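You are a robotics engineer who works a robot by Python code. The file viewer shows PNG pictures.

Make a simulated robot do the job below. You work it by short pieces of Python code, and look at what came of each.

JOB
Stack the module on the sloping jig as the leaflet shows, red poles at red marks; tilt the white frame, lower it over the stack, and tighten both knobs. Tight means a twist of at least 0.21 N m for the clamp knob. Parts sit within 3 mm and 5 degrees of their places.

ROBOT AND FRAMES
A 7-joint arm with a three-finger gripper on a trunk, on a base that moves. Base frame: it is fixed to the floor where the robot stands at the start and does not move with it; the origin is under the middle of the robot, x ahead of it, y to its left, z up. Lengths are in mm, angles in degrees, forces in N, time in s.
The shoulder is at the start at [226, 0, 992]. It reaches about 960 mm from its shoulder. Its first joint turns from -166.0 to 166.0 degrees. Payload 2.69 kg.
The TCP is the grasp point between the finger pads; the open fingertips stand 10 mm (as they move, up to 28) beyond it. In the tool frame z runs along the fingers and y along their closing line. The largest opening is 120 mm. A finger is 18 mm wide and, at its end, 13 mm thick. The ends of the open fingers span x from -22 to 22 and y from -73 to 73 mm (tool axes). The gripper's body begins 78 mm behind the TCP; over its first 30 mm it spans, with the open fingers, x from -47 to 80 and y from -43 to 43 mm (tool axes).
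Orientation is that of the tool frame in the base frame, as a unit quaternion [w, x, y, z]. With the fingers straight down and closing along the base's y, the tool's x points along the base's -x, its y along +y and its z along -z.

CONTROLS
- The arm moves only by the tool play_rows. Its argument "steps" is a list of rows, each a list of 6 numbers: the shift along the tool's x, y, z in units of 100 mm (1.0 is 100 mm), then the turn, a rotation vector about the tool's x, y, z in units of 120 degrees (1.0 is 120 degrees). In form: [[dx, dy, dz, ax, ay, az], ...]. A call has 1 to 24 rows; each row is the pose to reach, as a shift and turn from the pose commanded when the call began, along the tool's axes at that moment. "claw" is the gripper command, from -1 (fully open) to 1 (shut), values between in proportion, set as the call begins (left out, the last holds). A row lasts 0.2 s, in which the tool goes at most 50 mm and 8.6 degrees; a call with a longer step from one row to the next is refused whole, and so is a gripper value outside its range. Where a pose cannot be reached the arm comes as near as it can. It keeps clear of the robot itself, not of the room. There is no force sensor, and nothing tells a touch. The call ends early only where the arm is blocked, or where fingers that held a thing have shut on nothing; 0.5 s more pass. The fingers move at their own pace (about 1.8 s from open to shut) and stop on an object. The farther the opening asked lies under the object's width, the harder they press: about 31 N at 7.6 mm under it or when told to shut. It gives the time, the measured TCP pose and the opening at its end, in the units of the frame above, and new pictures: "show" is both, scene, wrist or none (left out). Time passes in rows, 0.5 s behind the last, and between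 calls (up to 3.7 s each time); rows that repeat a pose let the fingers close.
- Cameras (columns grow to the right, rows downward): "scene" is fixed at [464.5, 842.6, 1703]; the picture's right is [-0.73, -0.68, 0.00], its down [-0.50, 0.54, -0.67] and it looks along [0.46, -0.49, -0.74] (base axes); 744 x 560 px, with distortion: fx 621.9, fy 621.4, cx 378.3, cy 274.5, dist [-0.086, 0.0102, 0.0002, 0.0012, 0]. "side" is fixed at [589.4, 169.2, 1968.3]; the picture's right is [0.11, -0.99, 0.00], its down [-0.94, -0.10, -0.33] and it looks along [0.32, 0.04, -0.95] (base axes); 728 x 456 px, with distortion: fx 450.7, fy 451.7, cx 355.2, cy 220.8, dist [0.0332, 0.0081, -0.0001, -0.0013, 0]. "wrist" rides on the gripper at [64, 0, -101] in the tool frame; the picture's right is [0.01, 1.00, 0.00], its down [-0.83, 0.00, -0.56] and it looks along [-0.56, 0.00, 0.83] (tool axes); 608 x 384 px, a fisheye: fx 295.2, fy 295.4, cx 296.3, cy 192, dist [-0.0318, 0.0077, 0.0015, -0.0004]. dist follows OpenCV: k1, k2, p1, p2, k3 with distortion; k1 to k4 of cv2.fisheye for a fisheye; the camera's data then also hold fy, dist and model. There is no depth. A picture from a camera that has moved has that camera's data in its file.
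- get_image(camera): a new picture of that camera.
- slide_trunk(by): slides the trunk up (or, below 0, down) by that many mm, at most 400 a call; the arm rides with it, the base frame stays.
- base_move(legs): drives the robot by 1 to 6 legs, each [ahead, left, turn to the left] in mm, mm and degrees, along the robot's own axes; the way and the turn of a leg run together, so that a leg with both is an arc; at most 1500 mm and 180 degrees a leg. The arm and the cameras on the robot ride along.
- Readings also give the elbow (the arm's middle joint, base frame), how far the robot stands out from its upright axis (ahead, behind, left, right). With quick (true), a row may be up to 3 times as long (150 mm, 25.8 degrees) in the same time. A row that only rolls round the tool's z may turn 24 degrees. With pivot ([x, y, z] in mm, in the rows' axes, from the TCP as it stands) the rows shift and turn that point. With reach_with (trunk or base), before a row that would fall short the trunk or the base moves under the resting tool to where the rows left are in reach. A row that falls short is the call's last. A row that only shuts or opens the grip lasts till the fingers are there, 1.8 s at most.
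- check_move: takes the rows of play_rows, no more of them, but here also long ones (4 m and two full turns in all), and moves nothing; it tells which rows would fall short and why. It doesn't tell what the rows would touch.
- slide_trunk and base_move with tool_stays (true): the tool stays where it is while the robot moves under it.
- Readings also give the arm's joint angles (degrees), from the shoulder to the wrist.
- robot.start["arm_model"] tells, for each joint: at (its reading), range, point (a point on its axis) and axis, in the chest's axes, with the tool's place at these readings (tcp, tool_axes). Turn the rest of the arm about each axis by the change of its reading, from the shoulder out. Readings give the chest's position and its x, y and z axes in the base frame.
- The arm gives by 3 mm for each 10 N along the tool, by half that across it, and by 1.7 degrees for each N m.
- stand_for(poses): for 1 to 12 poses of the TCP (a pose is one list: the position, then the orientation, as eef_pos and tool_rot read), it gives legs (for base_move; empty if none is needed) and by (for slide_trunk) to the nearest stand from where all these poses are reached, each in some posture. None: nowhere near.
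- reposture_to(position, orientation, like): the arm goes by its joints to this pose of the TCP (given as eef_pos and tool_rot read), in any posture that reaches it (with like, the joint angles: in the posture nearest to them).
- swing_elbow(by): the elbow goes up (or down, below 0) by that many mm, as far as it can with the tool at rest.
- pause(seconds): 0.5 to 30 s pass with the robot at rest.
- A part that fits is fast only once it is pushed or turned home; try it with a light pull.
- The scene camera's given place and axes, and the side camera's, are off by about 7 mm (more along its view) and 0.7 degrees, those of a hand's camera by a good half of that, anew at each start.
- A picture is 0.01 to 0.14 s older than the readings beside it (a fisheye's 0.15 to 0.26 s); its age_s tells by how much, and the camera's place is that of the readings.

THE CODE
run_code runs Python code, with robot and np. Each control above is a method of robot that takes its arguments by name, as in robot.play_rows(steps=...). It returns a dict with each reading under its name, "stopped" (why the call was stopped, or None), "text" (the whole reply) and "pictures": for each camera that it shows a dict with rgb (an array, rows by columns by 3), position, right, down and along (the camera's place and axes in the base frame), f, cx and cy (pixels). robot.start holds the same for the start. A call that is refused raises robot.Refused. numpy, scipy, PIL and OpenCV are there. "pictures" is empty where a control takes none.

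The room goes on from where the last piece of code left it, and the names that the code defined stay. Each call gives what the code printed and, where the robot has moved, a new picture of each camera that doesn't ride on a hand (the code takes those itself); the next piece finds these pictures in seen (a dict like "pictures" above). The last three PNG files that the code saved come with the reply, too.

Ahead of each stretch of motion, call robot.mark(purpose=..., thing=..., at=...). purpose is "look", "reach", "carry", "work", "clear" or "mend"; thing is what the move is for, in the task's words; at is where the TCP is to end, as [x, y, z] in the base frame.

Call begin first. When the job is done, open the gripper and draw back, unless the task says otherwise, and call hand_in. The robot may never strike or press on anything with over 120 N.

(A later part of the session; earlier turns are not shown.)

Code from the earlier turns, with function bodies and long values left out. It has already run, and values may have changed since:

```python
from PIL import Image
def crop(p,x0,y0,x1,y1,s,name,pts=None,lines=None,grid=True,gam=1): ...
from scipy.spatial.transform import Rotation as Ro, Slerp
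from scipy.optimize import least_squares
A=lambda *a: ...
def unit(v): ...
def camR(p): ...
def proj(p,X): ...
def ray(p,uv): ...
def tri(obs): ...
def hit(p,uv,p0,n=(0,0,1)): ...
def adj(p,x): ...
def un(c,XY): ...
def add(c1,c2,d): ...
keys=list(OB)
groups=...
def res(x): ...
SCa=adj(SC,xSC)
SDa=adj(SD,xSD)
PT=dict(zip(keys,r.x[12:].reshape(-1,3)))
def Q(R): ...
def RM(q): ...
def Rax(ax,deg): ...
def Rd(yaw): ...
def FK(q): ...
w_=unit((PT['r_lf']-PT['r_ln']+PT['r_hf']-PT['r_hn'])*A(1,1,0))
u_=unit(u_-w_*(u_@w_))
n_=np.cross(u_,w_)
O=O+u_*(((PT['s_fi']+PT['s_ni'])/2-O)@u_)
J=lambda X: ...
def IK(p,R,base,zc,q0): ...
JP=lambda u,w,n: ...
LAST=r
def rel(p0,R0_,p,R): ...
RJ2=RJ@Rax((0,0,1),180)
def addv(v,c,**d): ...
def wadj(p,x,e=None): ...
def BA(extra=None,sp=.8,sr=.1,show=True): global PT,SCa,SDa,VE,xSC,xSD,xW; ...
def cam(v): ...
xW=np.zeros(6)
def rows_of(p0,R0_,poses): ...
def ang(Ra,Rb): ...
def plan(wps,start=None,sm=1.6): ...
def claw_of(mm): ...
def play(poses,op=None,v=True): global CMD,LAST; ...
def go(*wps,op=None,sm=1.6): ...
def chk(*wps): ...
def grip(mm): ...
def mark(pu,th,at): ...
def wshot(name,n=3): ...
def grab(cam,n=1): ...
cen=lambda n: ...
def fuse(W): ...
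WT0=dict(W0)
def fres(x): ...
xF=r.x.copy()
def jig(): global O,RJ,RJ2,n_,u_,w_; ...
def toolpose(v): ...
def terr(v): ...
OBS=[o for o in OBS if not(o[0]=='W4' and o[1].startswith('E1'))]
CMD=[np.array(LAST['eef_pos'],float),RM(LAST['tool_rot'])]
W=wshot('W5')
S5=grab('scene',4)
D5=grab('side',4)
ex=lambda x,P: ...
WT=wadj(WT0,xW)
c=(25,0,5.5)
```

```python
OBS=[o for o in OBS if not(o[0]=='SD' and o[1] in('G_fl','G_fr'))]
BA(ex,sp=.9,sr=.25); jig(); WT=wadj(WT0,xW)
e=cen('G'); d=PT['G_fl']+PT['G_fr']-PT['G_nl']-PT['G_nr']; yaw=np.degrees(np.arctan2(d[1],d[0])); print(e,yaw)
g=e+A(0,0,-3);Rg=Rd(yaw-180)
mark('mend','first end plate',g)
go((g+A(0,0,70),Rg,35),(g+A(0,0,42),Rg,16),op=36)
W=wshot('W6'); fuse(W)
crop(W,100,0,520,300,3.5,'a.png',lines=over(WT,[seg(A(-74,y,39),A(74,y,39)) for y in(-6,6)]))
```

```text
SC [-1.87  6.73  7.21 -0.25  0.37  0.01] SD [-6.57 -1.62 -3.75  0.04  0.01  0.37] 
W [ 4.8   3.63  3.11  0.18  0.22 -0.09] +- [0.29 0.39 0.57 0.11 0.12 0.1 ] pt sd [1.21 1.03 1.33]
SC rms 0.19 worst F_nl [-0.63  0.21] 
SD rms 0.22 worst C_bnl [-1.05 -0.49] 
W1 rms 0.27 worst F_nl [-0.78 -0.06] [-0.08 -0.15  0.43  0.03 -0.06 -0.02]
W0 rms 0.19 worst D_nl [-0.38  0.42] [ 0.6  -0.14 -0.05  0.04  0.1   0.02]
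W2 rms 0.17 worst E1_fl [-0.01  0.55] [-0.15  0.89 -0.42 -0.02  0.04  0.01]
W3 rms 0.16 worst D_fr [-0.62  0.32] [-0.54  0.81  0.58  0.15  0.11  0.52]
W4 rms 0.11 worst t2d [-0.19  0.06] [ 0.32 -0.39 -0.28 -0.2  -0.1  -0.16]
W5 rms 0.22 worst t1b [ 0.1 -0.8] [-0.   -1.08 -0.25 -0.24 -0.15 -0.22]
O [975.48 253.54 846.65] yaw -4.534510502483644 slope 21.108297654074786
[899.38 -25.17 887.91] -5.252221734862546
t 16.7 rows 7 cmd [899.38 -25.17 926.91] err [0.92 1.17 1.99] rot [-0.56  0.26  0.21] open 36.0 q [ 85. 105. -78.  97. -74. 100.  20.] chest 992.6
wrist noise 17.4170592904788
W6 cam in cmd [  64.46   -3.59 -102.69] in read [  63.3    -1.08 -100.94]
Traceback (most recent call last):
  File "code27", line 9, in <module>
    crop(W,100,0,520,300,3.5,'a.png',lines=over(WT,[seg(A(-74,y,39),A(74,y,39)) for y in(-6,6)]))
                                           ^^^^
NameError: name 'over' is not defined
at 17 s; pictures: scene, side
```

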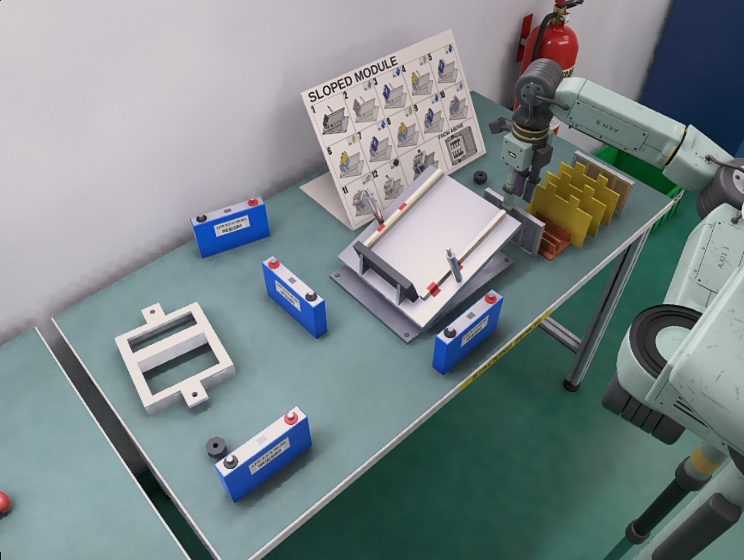

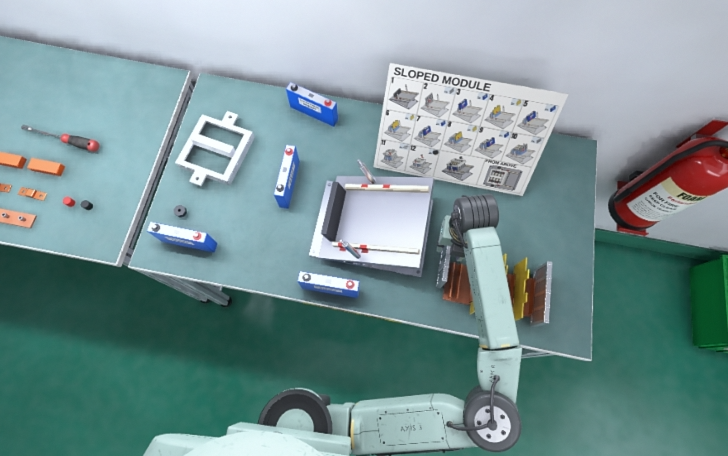

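```python
def seg(a,b,n=12): return np.linspace(a,b,n)
def box(c,R,d):
    L=[]
    for i in range(3):
        for s1 in(-1,1):
            for s2 in(-1,1):
                a=np.zeros(3);a[(i+1)%3]=s1;a[(i+2)%3]=s2;b=a.copy();a[i]=-1;b[i]=1
                L.append(seg(c+R@(a*d/2),c+R@(b*d/2)))
    return L
def jiglines():
    L=[seg(JP(u,-71,58),JP(u,71,58)) for u in(0,-14)]+[seg(JP(0,w,58),JP(-14,w,58)) for w in(-71,71)]+[seg(JP(0,-71,0),JP(0,71,0))]
    for s in(-1,1): L+=[seg(JP(3,s*76,0),JP(225,s*76,0)),seg(JP(3,s*86,16.5),JP(225,s*86,16.5)),seg(JP(71.1,s*104.3,0),JP(71.1,s*104.3,112.5)),seg(JP(-38.8,s*117.8,0),JP(230.8,s*117.8,0))]
    return L
def over(p,L): return [proj(p,l) for l in L]
print([robot.get_image(camera='wrist')['pictures']['wrist']['rgb'].mean().round(1) for i in range(8)])
crop(W,100,0,520,300,3.5,'a.png',lines=over(WT,[seg(A(-74,y,39),A(74,y,39)) for y in(-6,6)]))
```

```text
[np.float64(112.4), np.float64(122.3), np.float64(118.5), np.float64(126.6), np.float64(125.1), np.float64(115.2), np.float64(119.2), np.float64(125.1)]
at 17 s; pictures: a.png
```

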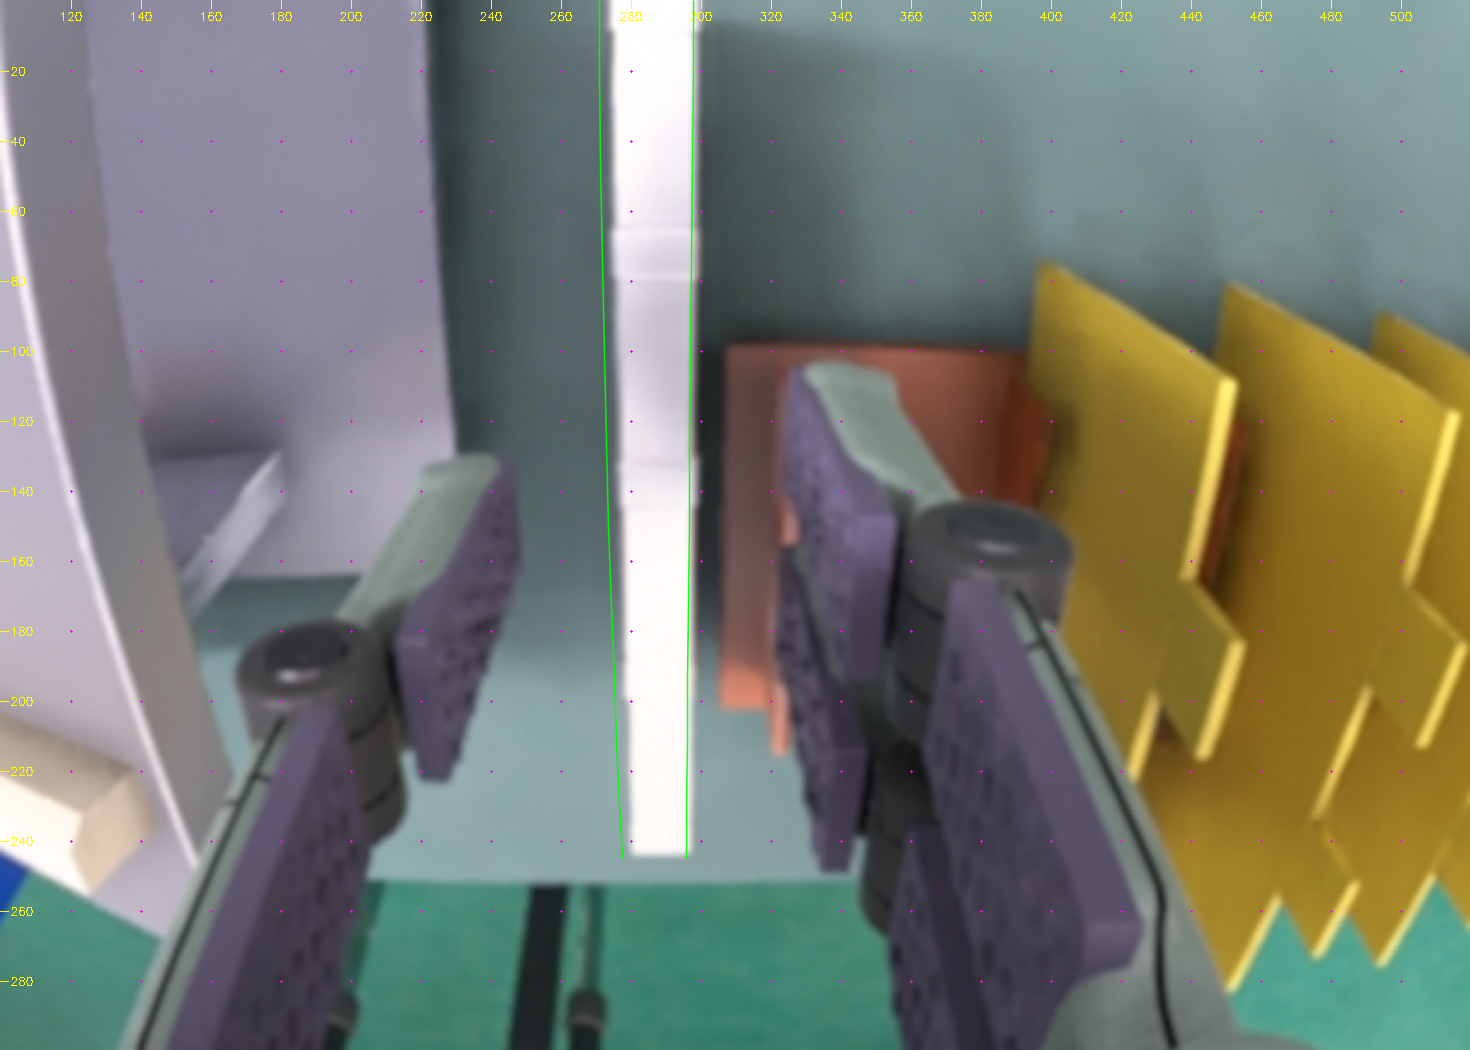

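```python
def grab(cam,n=1):
    ps=[robot.get_image(camera=cam)['pictures'][cam] for i in range(n)]
    p=dict(ps[-1]); p['rgb']=np.clip(np.mean([q['rgb'].astype(float) for q in ps],0)+.5,0,255).astype(np.uint8); return p
g=g+Rg@A(0,.7,1.0)
go((g,Rg,14))
grip(0)
Wa=wshot('W7')
go((g+A(0,0,8),Rg,4))
Wb=wshot('W8')
Image.fromarray(np.hstack([crop(x,220,60,350,310,5,None) for x in (Wa,Wb)])).save('a.png')
```

```text
t 18.1 rows 5 cmd [899.31 -25.87 883.91] err [0.19 0.27 0.99] rot [-0.12 -0.22  0.32] open 36.0 q [ 86. 102. -81. 100. -77.  97.  20.] chest 992.6
t 19.0 rows 1 cmd [899.31 -25.87 883.91] err [0.09 0.37 0.89] rot [-0.12 -0.22  0.32] open 12.0 q [ 86. 102. -81. 100. -77.  97.  20.] chest 992.6
W7 cam in cmd [  63.3    -2.77 -101.09] in read [ 63.67  -1.86 -99.94]
t 20.2 rows 4 cmd [899.31 -25.87 891.91] err [-1.11  0.17  1.09] rot [-0.12 -0.22  0.32] open 12.0 q [ 86. 102. -80.  99. -76.  97.  20.] chest 992.6
W8 cam in cmd [  62.08   -1.76 -101.19] in read [ 63.63  -1.15 -99.84]
at 20 s; pictures: scene, side, a.png
```

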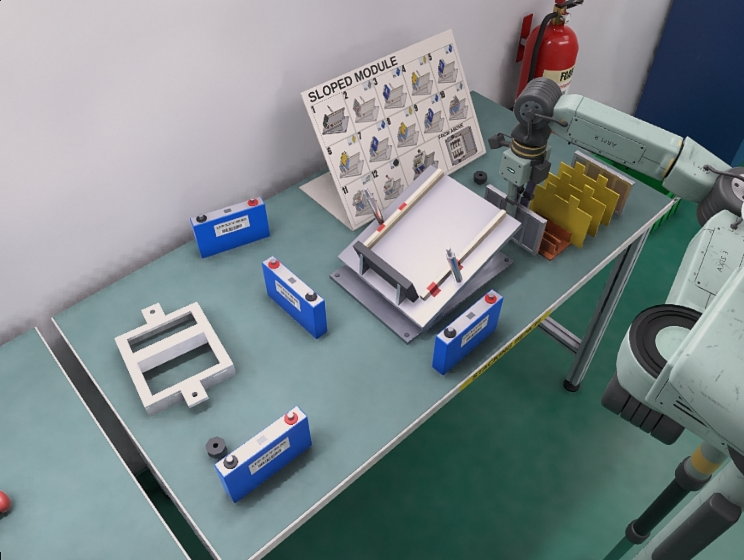

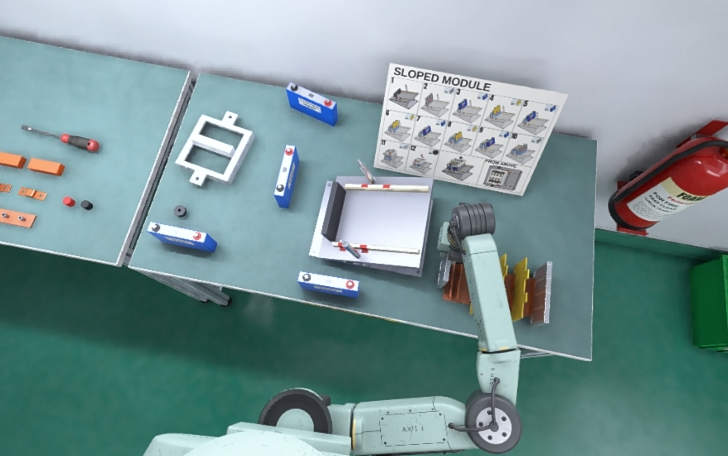

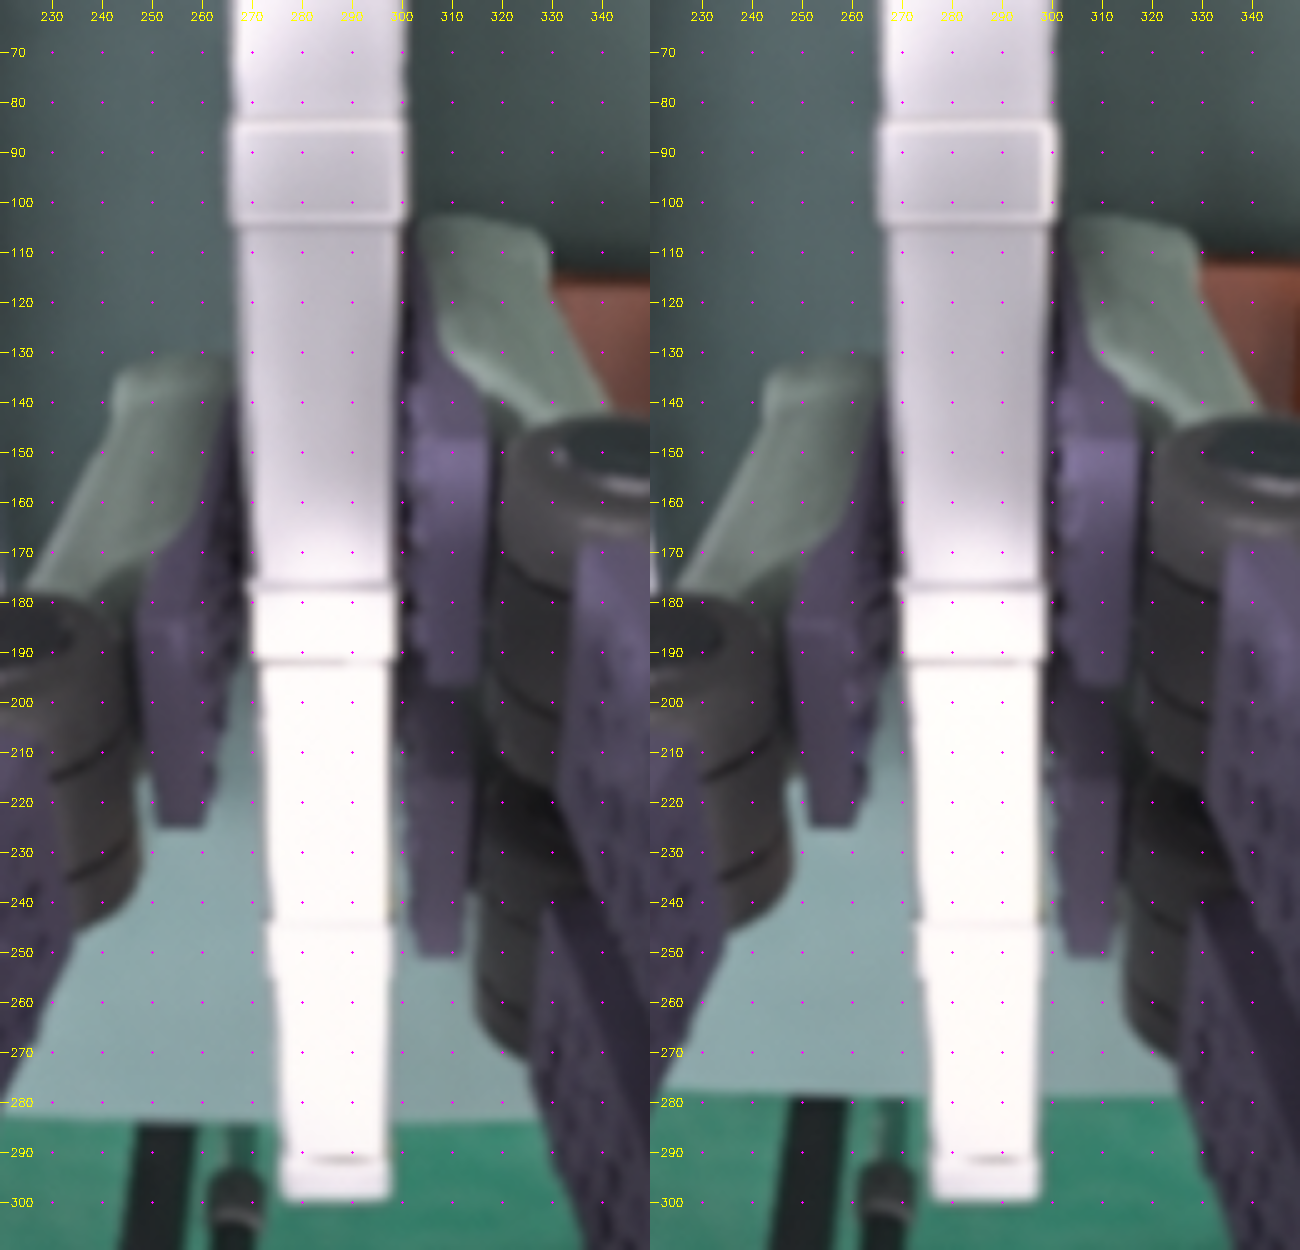

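```python
def endv(W,u0=281,u1=292,v0=270,v1=320):
    a=W['rgb'][v0:v1,u0:u1,0].astype(float).mean(1); d=-np.diff(a); i=d.argmax(); k=np.arange(i-2,i+3); return v0+.5+(k*d[k]).sum()/d[k].sum()
print(endv(Wa),endv(Wb))
go((g+A(0,0,40),Rg,14),(g+A(25,0,120),Rg,25),sm=2.5)
Wc=wshot('W9'); print(endv(Wc))
Image.fromarray(np.hstack([crop(x,220,60,350,310,3,None) for x in (Wb,Wc)])).save('a.png')
```

```text
299.6178327196213 299.6349081364829
t 22.5 rows 9 cmd [ 924.31  -25.87 1003.91] err [ 0.49  0.97 -0.71] rot [-0.12 -0.22  0.32] open 12.0 q [ 79. 111. -75.  85. -70. 106.  16.] chest 992.6
W9 cam in cmd [ 64.    -1.63 -99.09] in read [ 64.02  -0.08 -99.54]
299.7300884955752
at 22 s; pictures: scene, side, a.png
```

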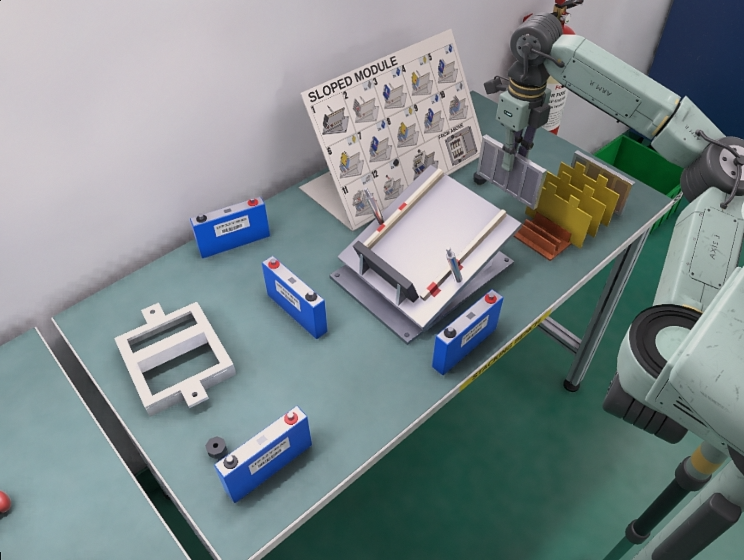

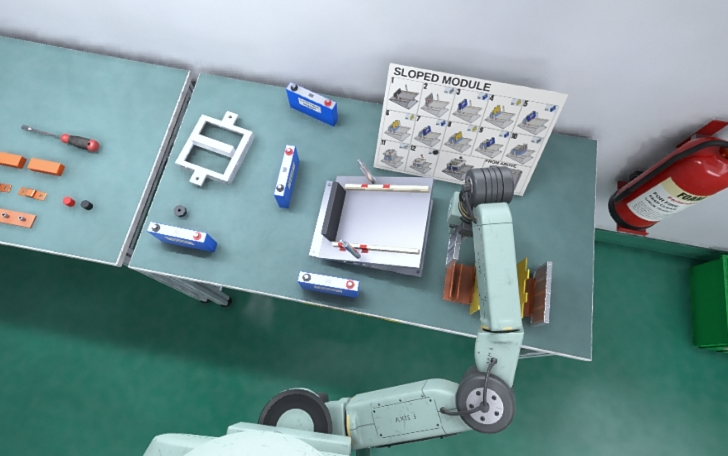

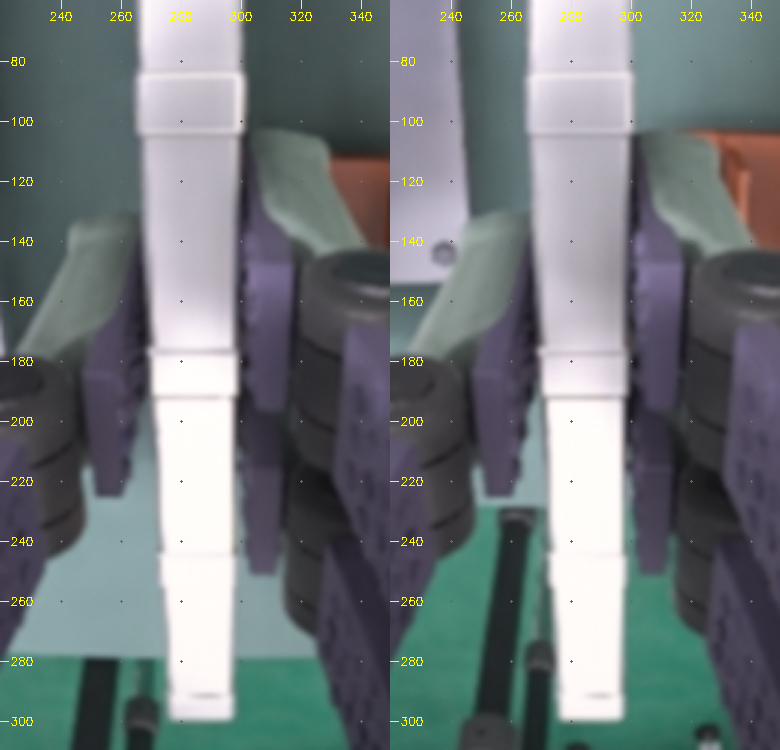

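```python
def plate_in_hand(vs,xs):
    r=least_squares(lambda x:proj(WT,np.c_[A(*xs)+x[0],np.full(len(xs),.8),x[1]+x[2]*A(*xs)*0])[:,1]-vs,[0,0,0.]); print('x,z',r.x,r.fun); return r.x
h=plate_in_hand([84.2,104.3,176.7,192,244.3,299.6],[38.8,31.7,3.5,-3.5,-31.7,-74])
mark('carry','first end plate',JP(6,-h[0],91+h[1]))
wps=[(A(950,-15,1062),Rd(-184.6),28),(JP(215,-h[0],130),RJ2@Rax((1,0,0),0),30,6),(JP(20,-h[0],114),RJ2,32)]
pl=plan(wps,sm=2.5)
print([J(p+R@A(0,0,89)).round(0).tolist() for p,R in pl])
play(pl)
W=wshot('W10'); fuse(W); print(endv(W))
crop(W,0,0,608,340,2.5,'a.png',lines=over(cam('W10'),jiglines()),grid=False)
crop(W,0,0,608,340,2.5,'b.png',gam=1.6)
```

```text
x,z [-0.52 -4.44  0.  ] [-0.12  0.07 -0.1   0.09  0.31 -0.31]
[[289.0, -27.0, -33.0], [291.0, -20.0, -18.0], [292.0, -11.0, 3.0], [284.0, -5.0, 19.0], [268.0, -3.0, 27.0], [247.0, -1.0, 32.0], [225.0, -0.0, 36.0], [199.0, 0.0, 38.0], [169.0, 1.0, 37.0], [138.0, 1.0, 35.0], [106.0, 1.0, 32.0], [75.0, 1.0, 29.0], [45.0, 1.0, 27.0], [27.0, 1.0, 26.0], [20.0, 1.0, 25.0]]
t 25.9 rows 15 cmd [977.77 275.82 960.2 ] err [ 0.13 -0.02 -1.5 ] rot [-0.12 -0.07 -0.23] open 12.0 q [ 40. 120. -89.  94. -72. 106.  57.] chest 992.4
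W10 cam in cmd [  63.86   -1.32 -100.84] in read [  63.7    -0.86 -102.26]
306.61757188498405
at 26 s; pictures: scene, side, a.png, b.png
```

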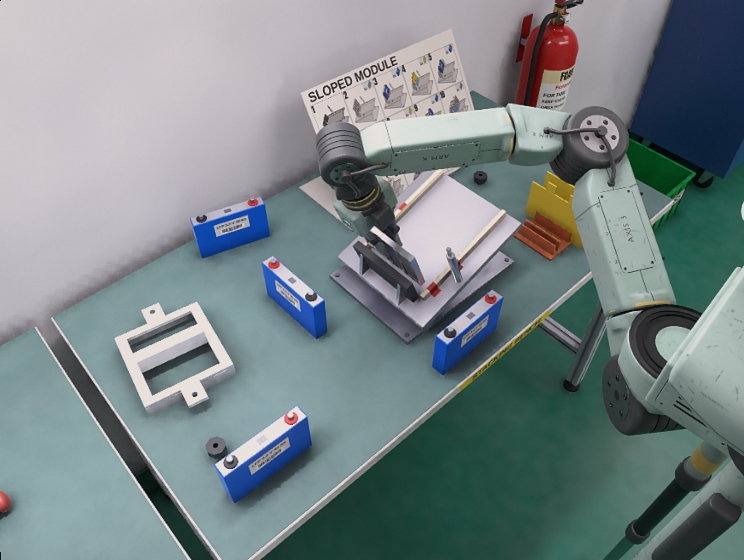

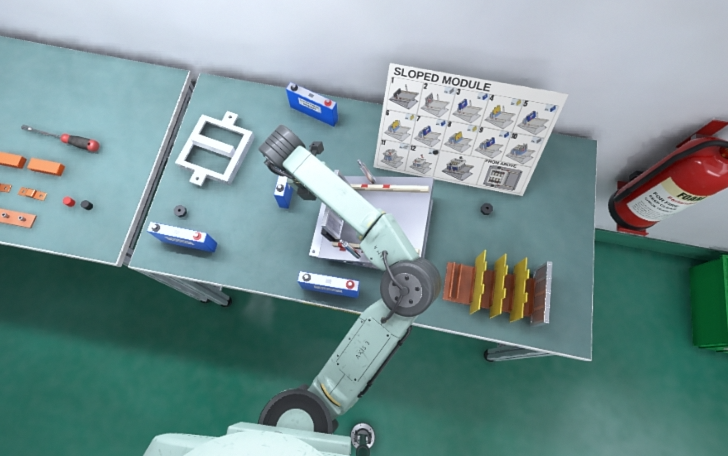

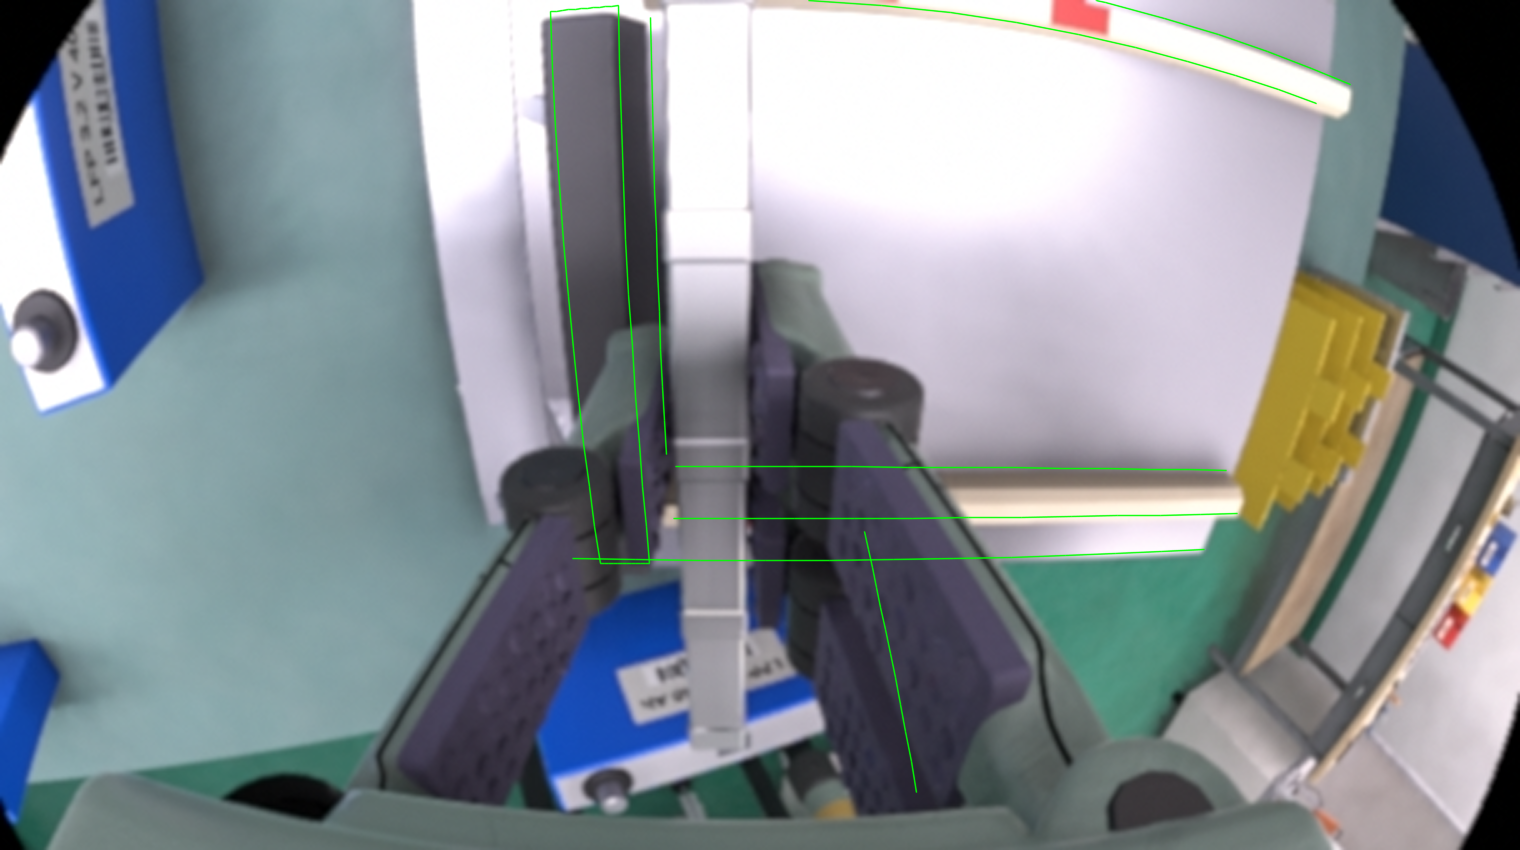

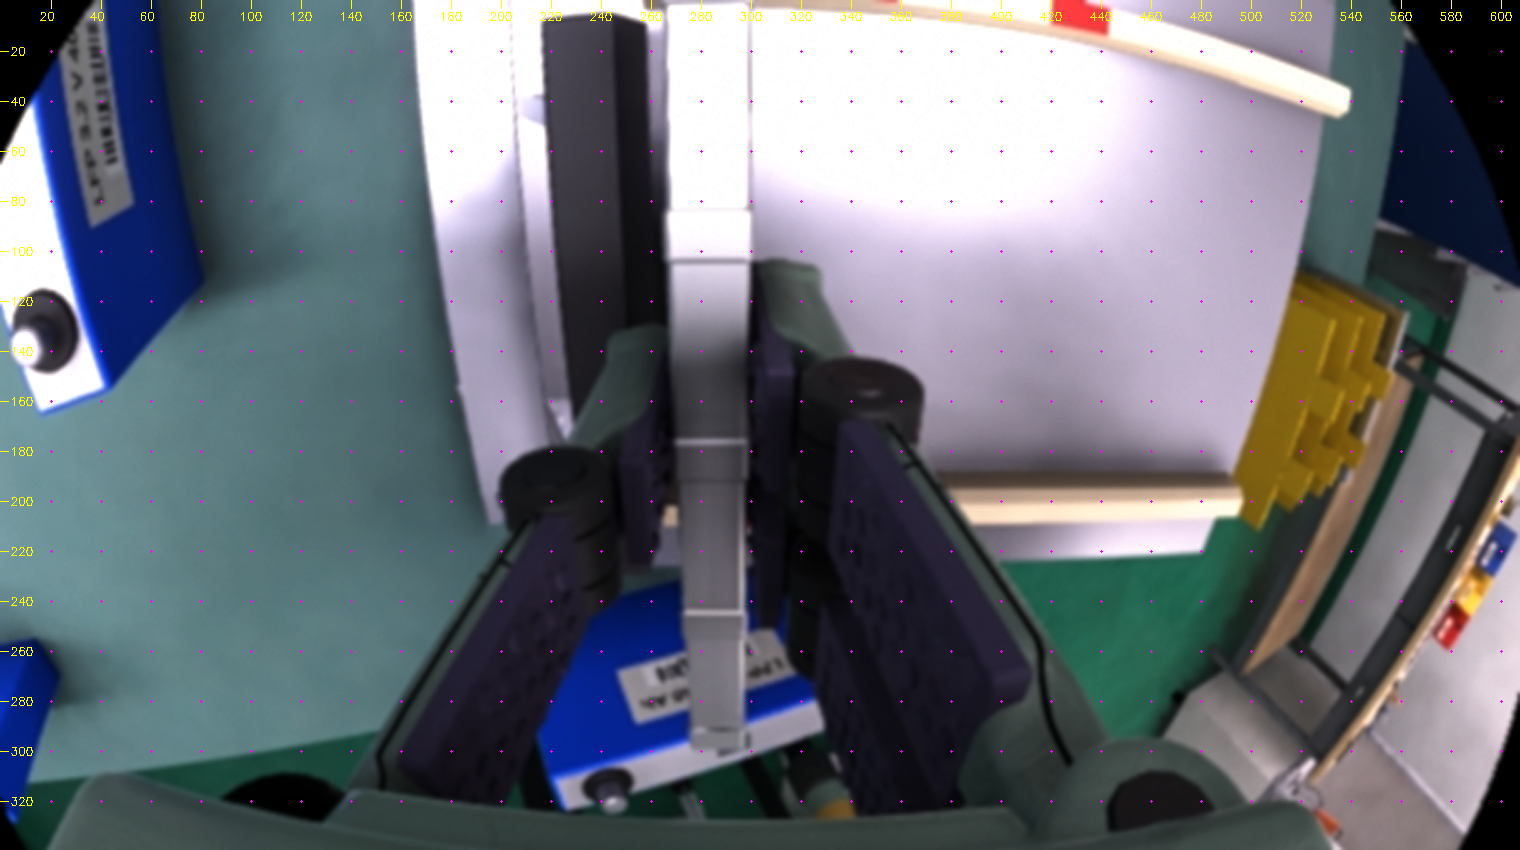

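```python
addv('W10',(0,0,2.5),s_fo=(543,19),s_fi=(613,13),r_hn=(1203,552),B_nl=(40,416),B_nr=(108,390),B_bnr=(205,281),D_fl=(553,779),D_nl=(567,813),E2_fr=(1411,316))
BA(ex,sp=.9,sr=.25); jig(); WT=wadj(WT0,xW)
p,R=terr('W10'); print('tool in jig',J(p),np.degrees(Ro.from_matrix(RJ2.T@R).as_rotvec()),'cmd',J(CMD[0]))
cW=cam('W10'); c=(0,0,2.5)
for a,n in [((1000,472),0),((1200,473),0),((1000,523),16.6),((1000,20),0),((1200,72),0),((645,24),0),((650,300),0),((613,13),57.5),((622,300),57.5)]: print(a,J(hit(cW,un(c,a),JP(0,0,n),n_)))
crop(W,200,0,460,60,5,'a.png',lines=over(cW,jiglines()),gam=2); crop(W,380,170,520,235,8,'b.png',lines=over(cW,jiglines()))
for k in keys[7:16]+['m3']: print(k,J(PT[k]))
```

```text
SC [-2.25  6.03  7.53 -0.24  0.39  0.07] SD [-6.44 -2.34 -4.12  0.08  0.01  0.43] 
W [ 4.71  3.53  3.    0.19  0.24 -0.09] +- [0.29 0.39 0.58 0.11 0.11 0.1 ] pt sd [1.14 0.95 1.28]
SC rms 0.19 worst F_nl [-0.63  0.22] 
SD rms 0.22 worst C_bnl [-1.01 -0.49] 
W1 rms 0.27 worst F_nl [-0.74 -0.05] [-0.22 -0.17  0.64  0.01 -0.05  0.01]
W0 rms 0.21 worst D_nl [-0.45  0.45] [ 0.62 -0.2   0.03  0.02  0.08  0.05]
W2 rms 0.18 worst E1_fl [-0.04  0.57] [-0.42  0.87 -0.15 -0.02  0.06  0.06]
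W3 rms 0.16 worst D_fr [-0.63  0.36] [-0.56  1.03  0.65  0.19  0.17  0.54]
W4 rms 0.11 worst t2d [-0.19  0.06] [ 0.19 -0.11 -0.09 -0.16 -0.05 -0.14]
W5 rms 0.23 worst t1b [ 0.13 -0.84] [-0.27 -0.82 -0.18 -0.2  -0.13 -0.2 ]
W10 rms 0.22 worst E2_fr [-0.03 -0.77] [ 0.97 -0.44 -1.03 -0.18 -0.18 -0.09]
O [975.14 253.98 847.02] yaw -4.470425739099333 slope 21.07285418382316
W10 tool-cmd [ 1.09 -0.07 -1.79] [-0.26 -0.18 -0.24]
tool in jig [ 19.53   2.01 111.84] [-0.28  0.08  0.36] cmd [ 20.18   0.91 113.51]
(1000, 472) [119.02 -75.27   0.  ]
(1200, 473) [210.63 -75.6    0.  ]
(1000, 523) [116.04 -85.66  16.6 ]
(1000, 20) [99.28 77.55  0.  ]
(1200, 72) [170.3   74.92  -0.  ]
(645, 24) [-0.42 71.09 -0.  ]
(650, 300) [ -1.7  -12.89   0.  ]
(613, 13) [-0.09 71.34 57.5 ]
(622, 300) [-0.87  7.46 57.5 ]
m2 [56.78 82.24 16.41]
m4 [117.14  82.06  16.73]
s_fo [-14.37  71.39  58.47]
s_fi [-0.12 71.4  57.13]
s_ni [  0.12 -70.61  57.21]
s_no [-13.6  -71.1   58.45]
pf_t [ 71.04 104.34 112.47]
pn_t [  71.09 -104.06  112.41]
m1 [ 26.33 -82.27  16.46]
m3 [ 87.02 -82.42  16.62]
at 26 s; pictures: a.png, b.png
```

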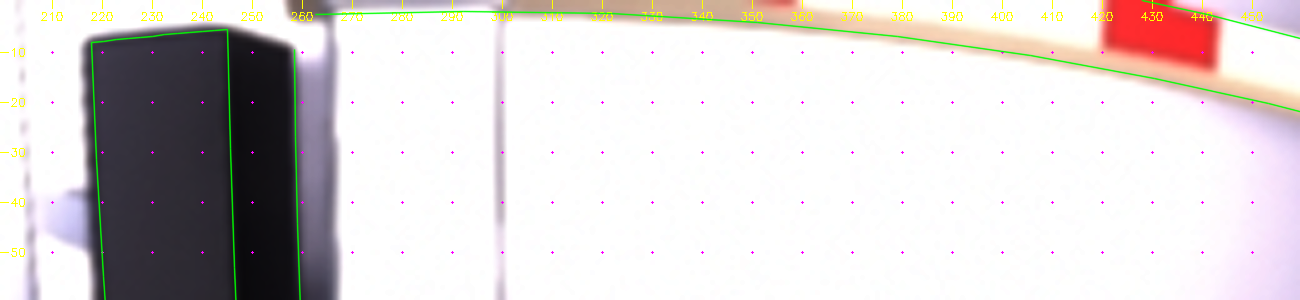

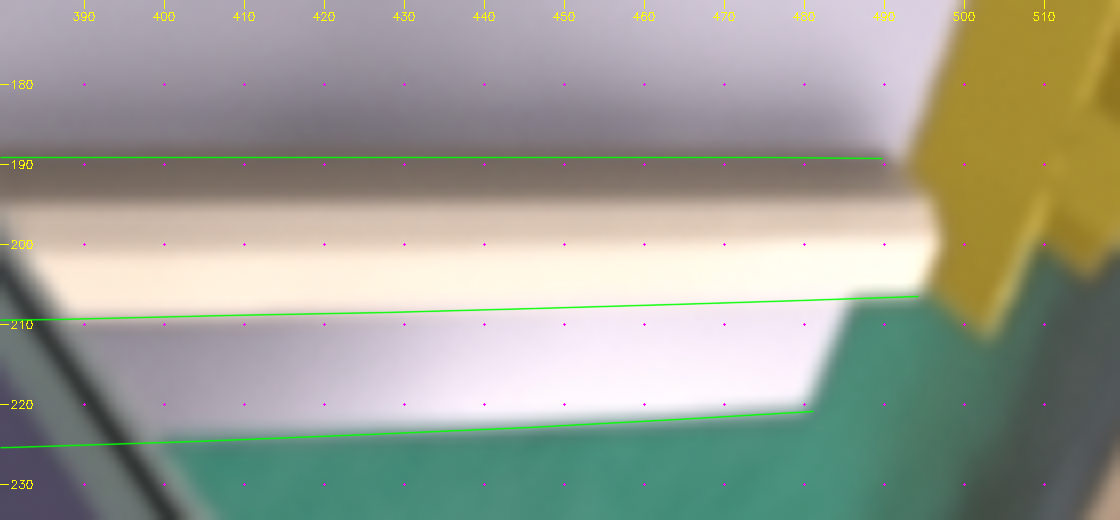

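```python
OFF=CMD[0]-p; ROFF=CMD[1]@R.T   # command = wanted + OFF
ROFF=Ro.from_rotvec(Ro.from_matrix(ROFF).as_rotvec()*.6).as_matrix()
Rp=ROFF@RJ2
go((JP(9,.5,101)+OFF,Rp,9),(JP(5.5,.5,87.5)+OFF,Rp,6))
print(J(LAST['eef_pos']))
mark('clear','first end plate',JP(6,0,150))
grip(26)
W=wshot('W11'); fuse(W)
crop(W,130,0,480,320,3.5,'a.png',gam=1.3)
```

```text
t 27.3 rows 6 cmd [976.6  280.27 932.44] err [ 0.8  -2.37 -0.94] rot [-0.42 -0.2   0.03] open 12.0 q [ 40. 118. -91.  97. -73. 104.  59.] chest 992.4
[ 7.96  0.39 87.46]
t 28.1 rows 1 cmd [976.6  280.27 932.44] err [ 0.9   1.13 -0.54] rot [-0.05  0.26  0.06] open 25.8 q [ 40. 118. -91.  96. -73. 104.  59.] chest 992.4
W11 cam in cmd [  63.73   -1.51 -102.07] in read [  62.53    0.08 -102.38]
at 28 s; pictures: scene, side, a.png
```

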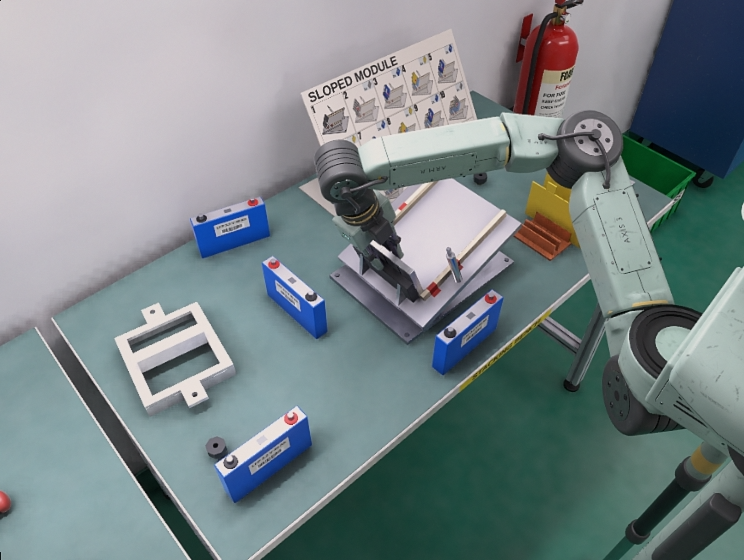

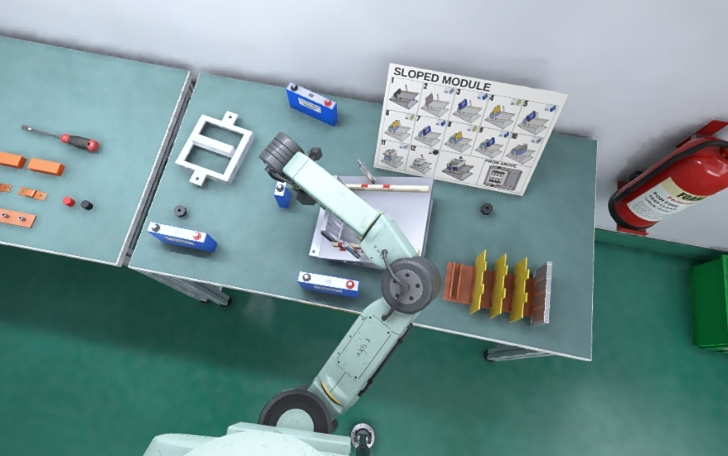

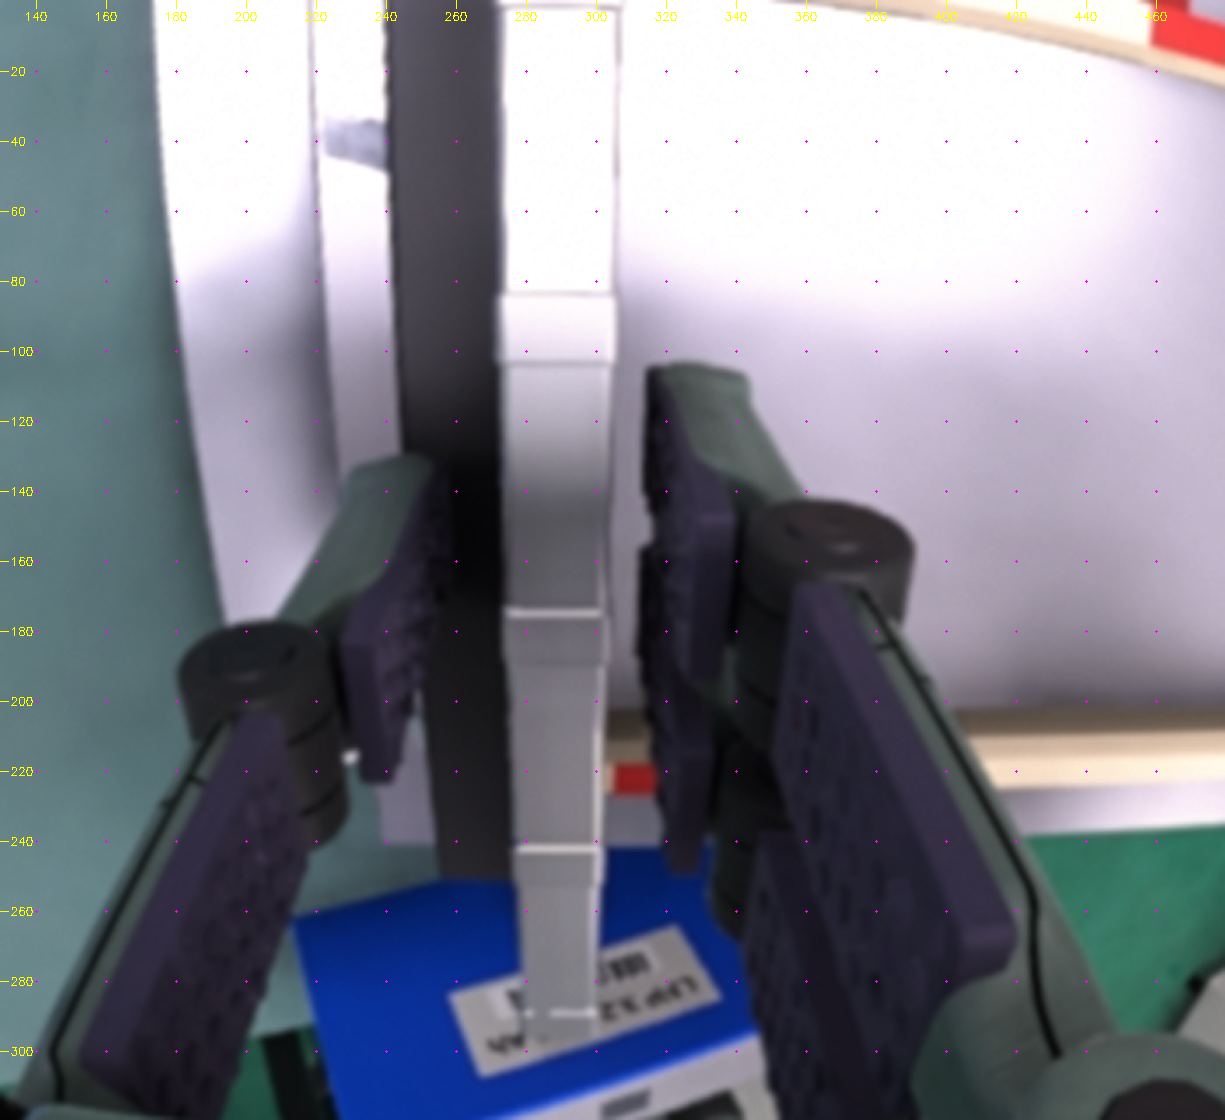

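```python
def cellpose(n):
    c=(cen(n)+PT[n+'_v'])/2
    d=(PT[n+'_fl']+PT[n+'_fr']-PT[n+'_nl']-PT[n+'_nr']) if n=='B' else (PT[n+'_fr']+PT[n+'_nr']-PT[n+'_fl']-PT[n+'_nl'])
    return c,np.degrees(np.arctan2(d[1],d[0]))   # top centre, azimuth toward the red pole
for n in 'ABCD': print(n,cellpose(n))
ZT=PT['C_bnl'][2]; print(ZT)
Rz=lambda a:Rax((0,0,1),a)
RJG=np.array([u_,w_,n_]).T
OBST={n:(cellpose(n)[0]+A(0,0,-40),Rz(cellpose(n)[1]),A(148,26.5,102)) for n in 'ABCD'}
OBST.update(ramp=(JP(96,0,-6),RJG,A(270,236,12)),stop=(JP(-7,0,29),RJG,A(14,142,58)),postn=(JP(71.1,-104.2,56),RJG,A(12,12,113)),postf=(JP(71.1,104.2,56),RJG,A(12,12,113)),
 railn=(JP(114,-81,8),RJG,A(226,11,17)),railf=(JP(114,81,8),RJG,A(226,11,17)),stack=(JP(6,0,45.5),RJG,A(12,148,91)),table=(A(1050,175,ZT-15),Rz(-4.5),A(610,1190,30)),
 E2=(cen('E2')+A(0,0,-45),Rz(-4.5),A(148,12,91)),K1=(PT['K1']+A(0,0,-10),Rz(0),A(32,32,21)),K2=(PT['K2']+A(0,0,-10),Rz(0),A(32,32,21)),F=(cen('F')+A(0,0,-5),Rz(-14),A(240,160,56)),wall=(A(1349+79*1.23+50,379,1000),Rz(-4.5),A(100,3000,2000)))
for s in '123': OBST['S'+s]=((PT['S%s_f'%s]+PT['S%s_n'%s])/2+A(0,0,-35),Rz(-4.5),A(148,4,110))
lf=[tri([(SCa,a),(SDa,b)])[0] for a,b in [((301,93),(390,63)),((451,29),(568,94)),((486,153),(522.5,195.5)),((352.5,230.5),(373,166.5))]]
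a_=unit(lf[1]-lf[0]);b_=unit(lf[0]-lf[3]);b_=unit(b_-a_*(a_@b_)); OBST['leaflet']=(np.mean(lf,0),np.array([a_,b_,np.cross(a_,b_)]).T,A(424,304,4))
def hand_pts(op):
    I=np.eye(3);h=op/2
    B=[(A(0,-h-6.5,4),A(18,13,48)),(A(0,h+6.5,4),A(44,13,48)),(A(0,-h-10,-28),A(23,15,18)),(A(0,h+10,-28),A(49,15,18)),(A(16,0,-110),A(128,88,64)),(A(0,0,-200),A(110,110,160))]
    L=[l for c,d in B for l in box(c,I,d)]+[seg(A(x,s*(h+17),-28),A(x,s*43,-78)) for s in(-1,1) for x in((-9,9) if s<0 else (-22,22))]
    return np.vstack(L)
def clear(poses,op,held=None,skip=(),lim=25):
    H=hand_pts(op)
    if held is not None: H=np.vstack([H]+box(held[0],np.eye(3),held[1]))
    ps=[tuple(CMD)]+list(poses); out={}
    for i in range(1,len(ps)):
        S=Slerp([0,1],Ro.from_matrix([ps[i-1][1],ps[i][1]]))
        for t in (.25,.5,.75,1):
            X=H@S(t).as_matrix().T+ps[i-1][0]*(1-t)+ps[i][0]*t
            for k,(c,R,d) in OBST.items():
                if k in skip: continue
                q=np.abs((X-c)@R)-d/2; s=(np.linalg.norm(np.maximum(q,0),axis=1)+np.minimum(q.max(1),0)).min()
                if s<out.get(k,(lim,))[0]: out[k]=(round(float(s),1),i)
    print('rows',len(poses),'clearance',out); return min([v[0] for v in out.values()]+[lim])
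c,az=cellpose('D'); Rg=Rd(az); g=c+A(0,0,-4)     # red pole toward the tool's -x
p0,R0_=CMD
pl=plan([(p0+n_*42,R0_,18),(A(890,315,1005),Slerp([0,1],Ro.from_matrix([R0_,Rg]))(.5).as_matrix(),40),(g+A(0,8,95),Rg,40),(g+A(0,0,50),Rg,22)],sm=2)
if clear(pl,46,skip=('stop',))>3:
    mark('reach','first cell',g); play(pl,46)
    W=wshot('W12'); fuse(W)
    crop(W,0,0,608,340,2.5,'a.png',lines=over(WT,box(A(0,.5,46),np.eye(3),A(148,26.5,0))))
```

```text
A (array([1303.74,  378.9 ,  888.62]), np.float64(-110.15723985410602))
B (array([1071.16,  413.58,  888.63]), np.float64(-2.9706547930113834))
C (array([870.84, 650.8 , 888.62]), np.float64(-95.00758446864472))
D (array([792.61, 258.99, 888.69]), np.float64(-92.671365763867))
798.4102192099418
rows 18 clearance {'stack': (16.7, 3), 'postn': (10.7, 13), 'D': (12.0, 18)}
t 32.1 rows 18 cmd [792.61 258.99 934.69] err [ 1.19 -0.69  1.21] rot [-0.08 -0.08  0.16] open 45.8 q [ 70. 103. -62. 133. -61. 100. -20.] chest 992.1
W12 cam in cmd [  65.02   -1.14 -101.91] in read [  65.53   -2.04 -100.79]
at 32 s; pictures: scene, side, a.png
```

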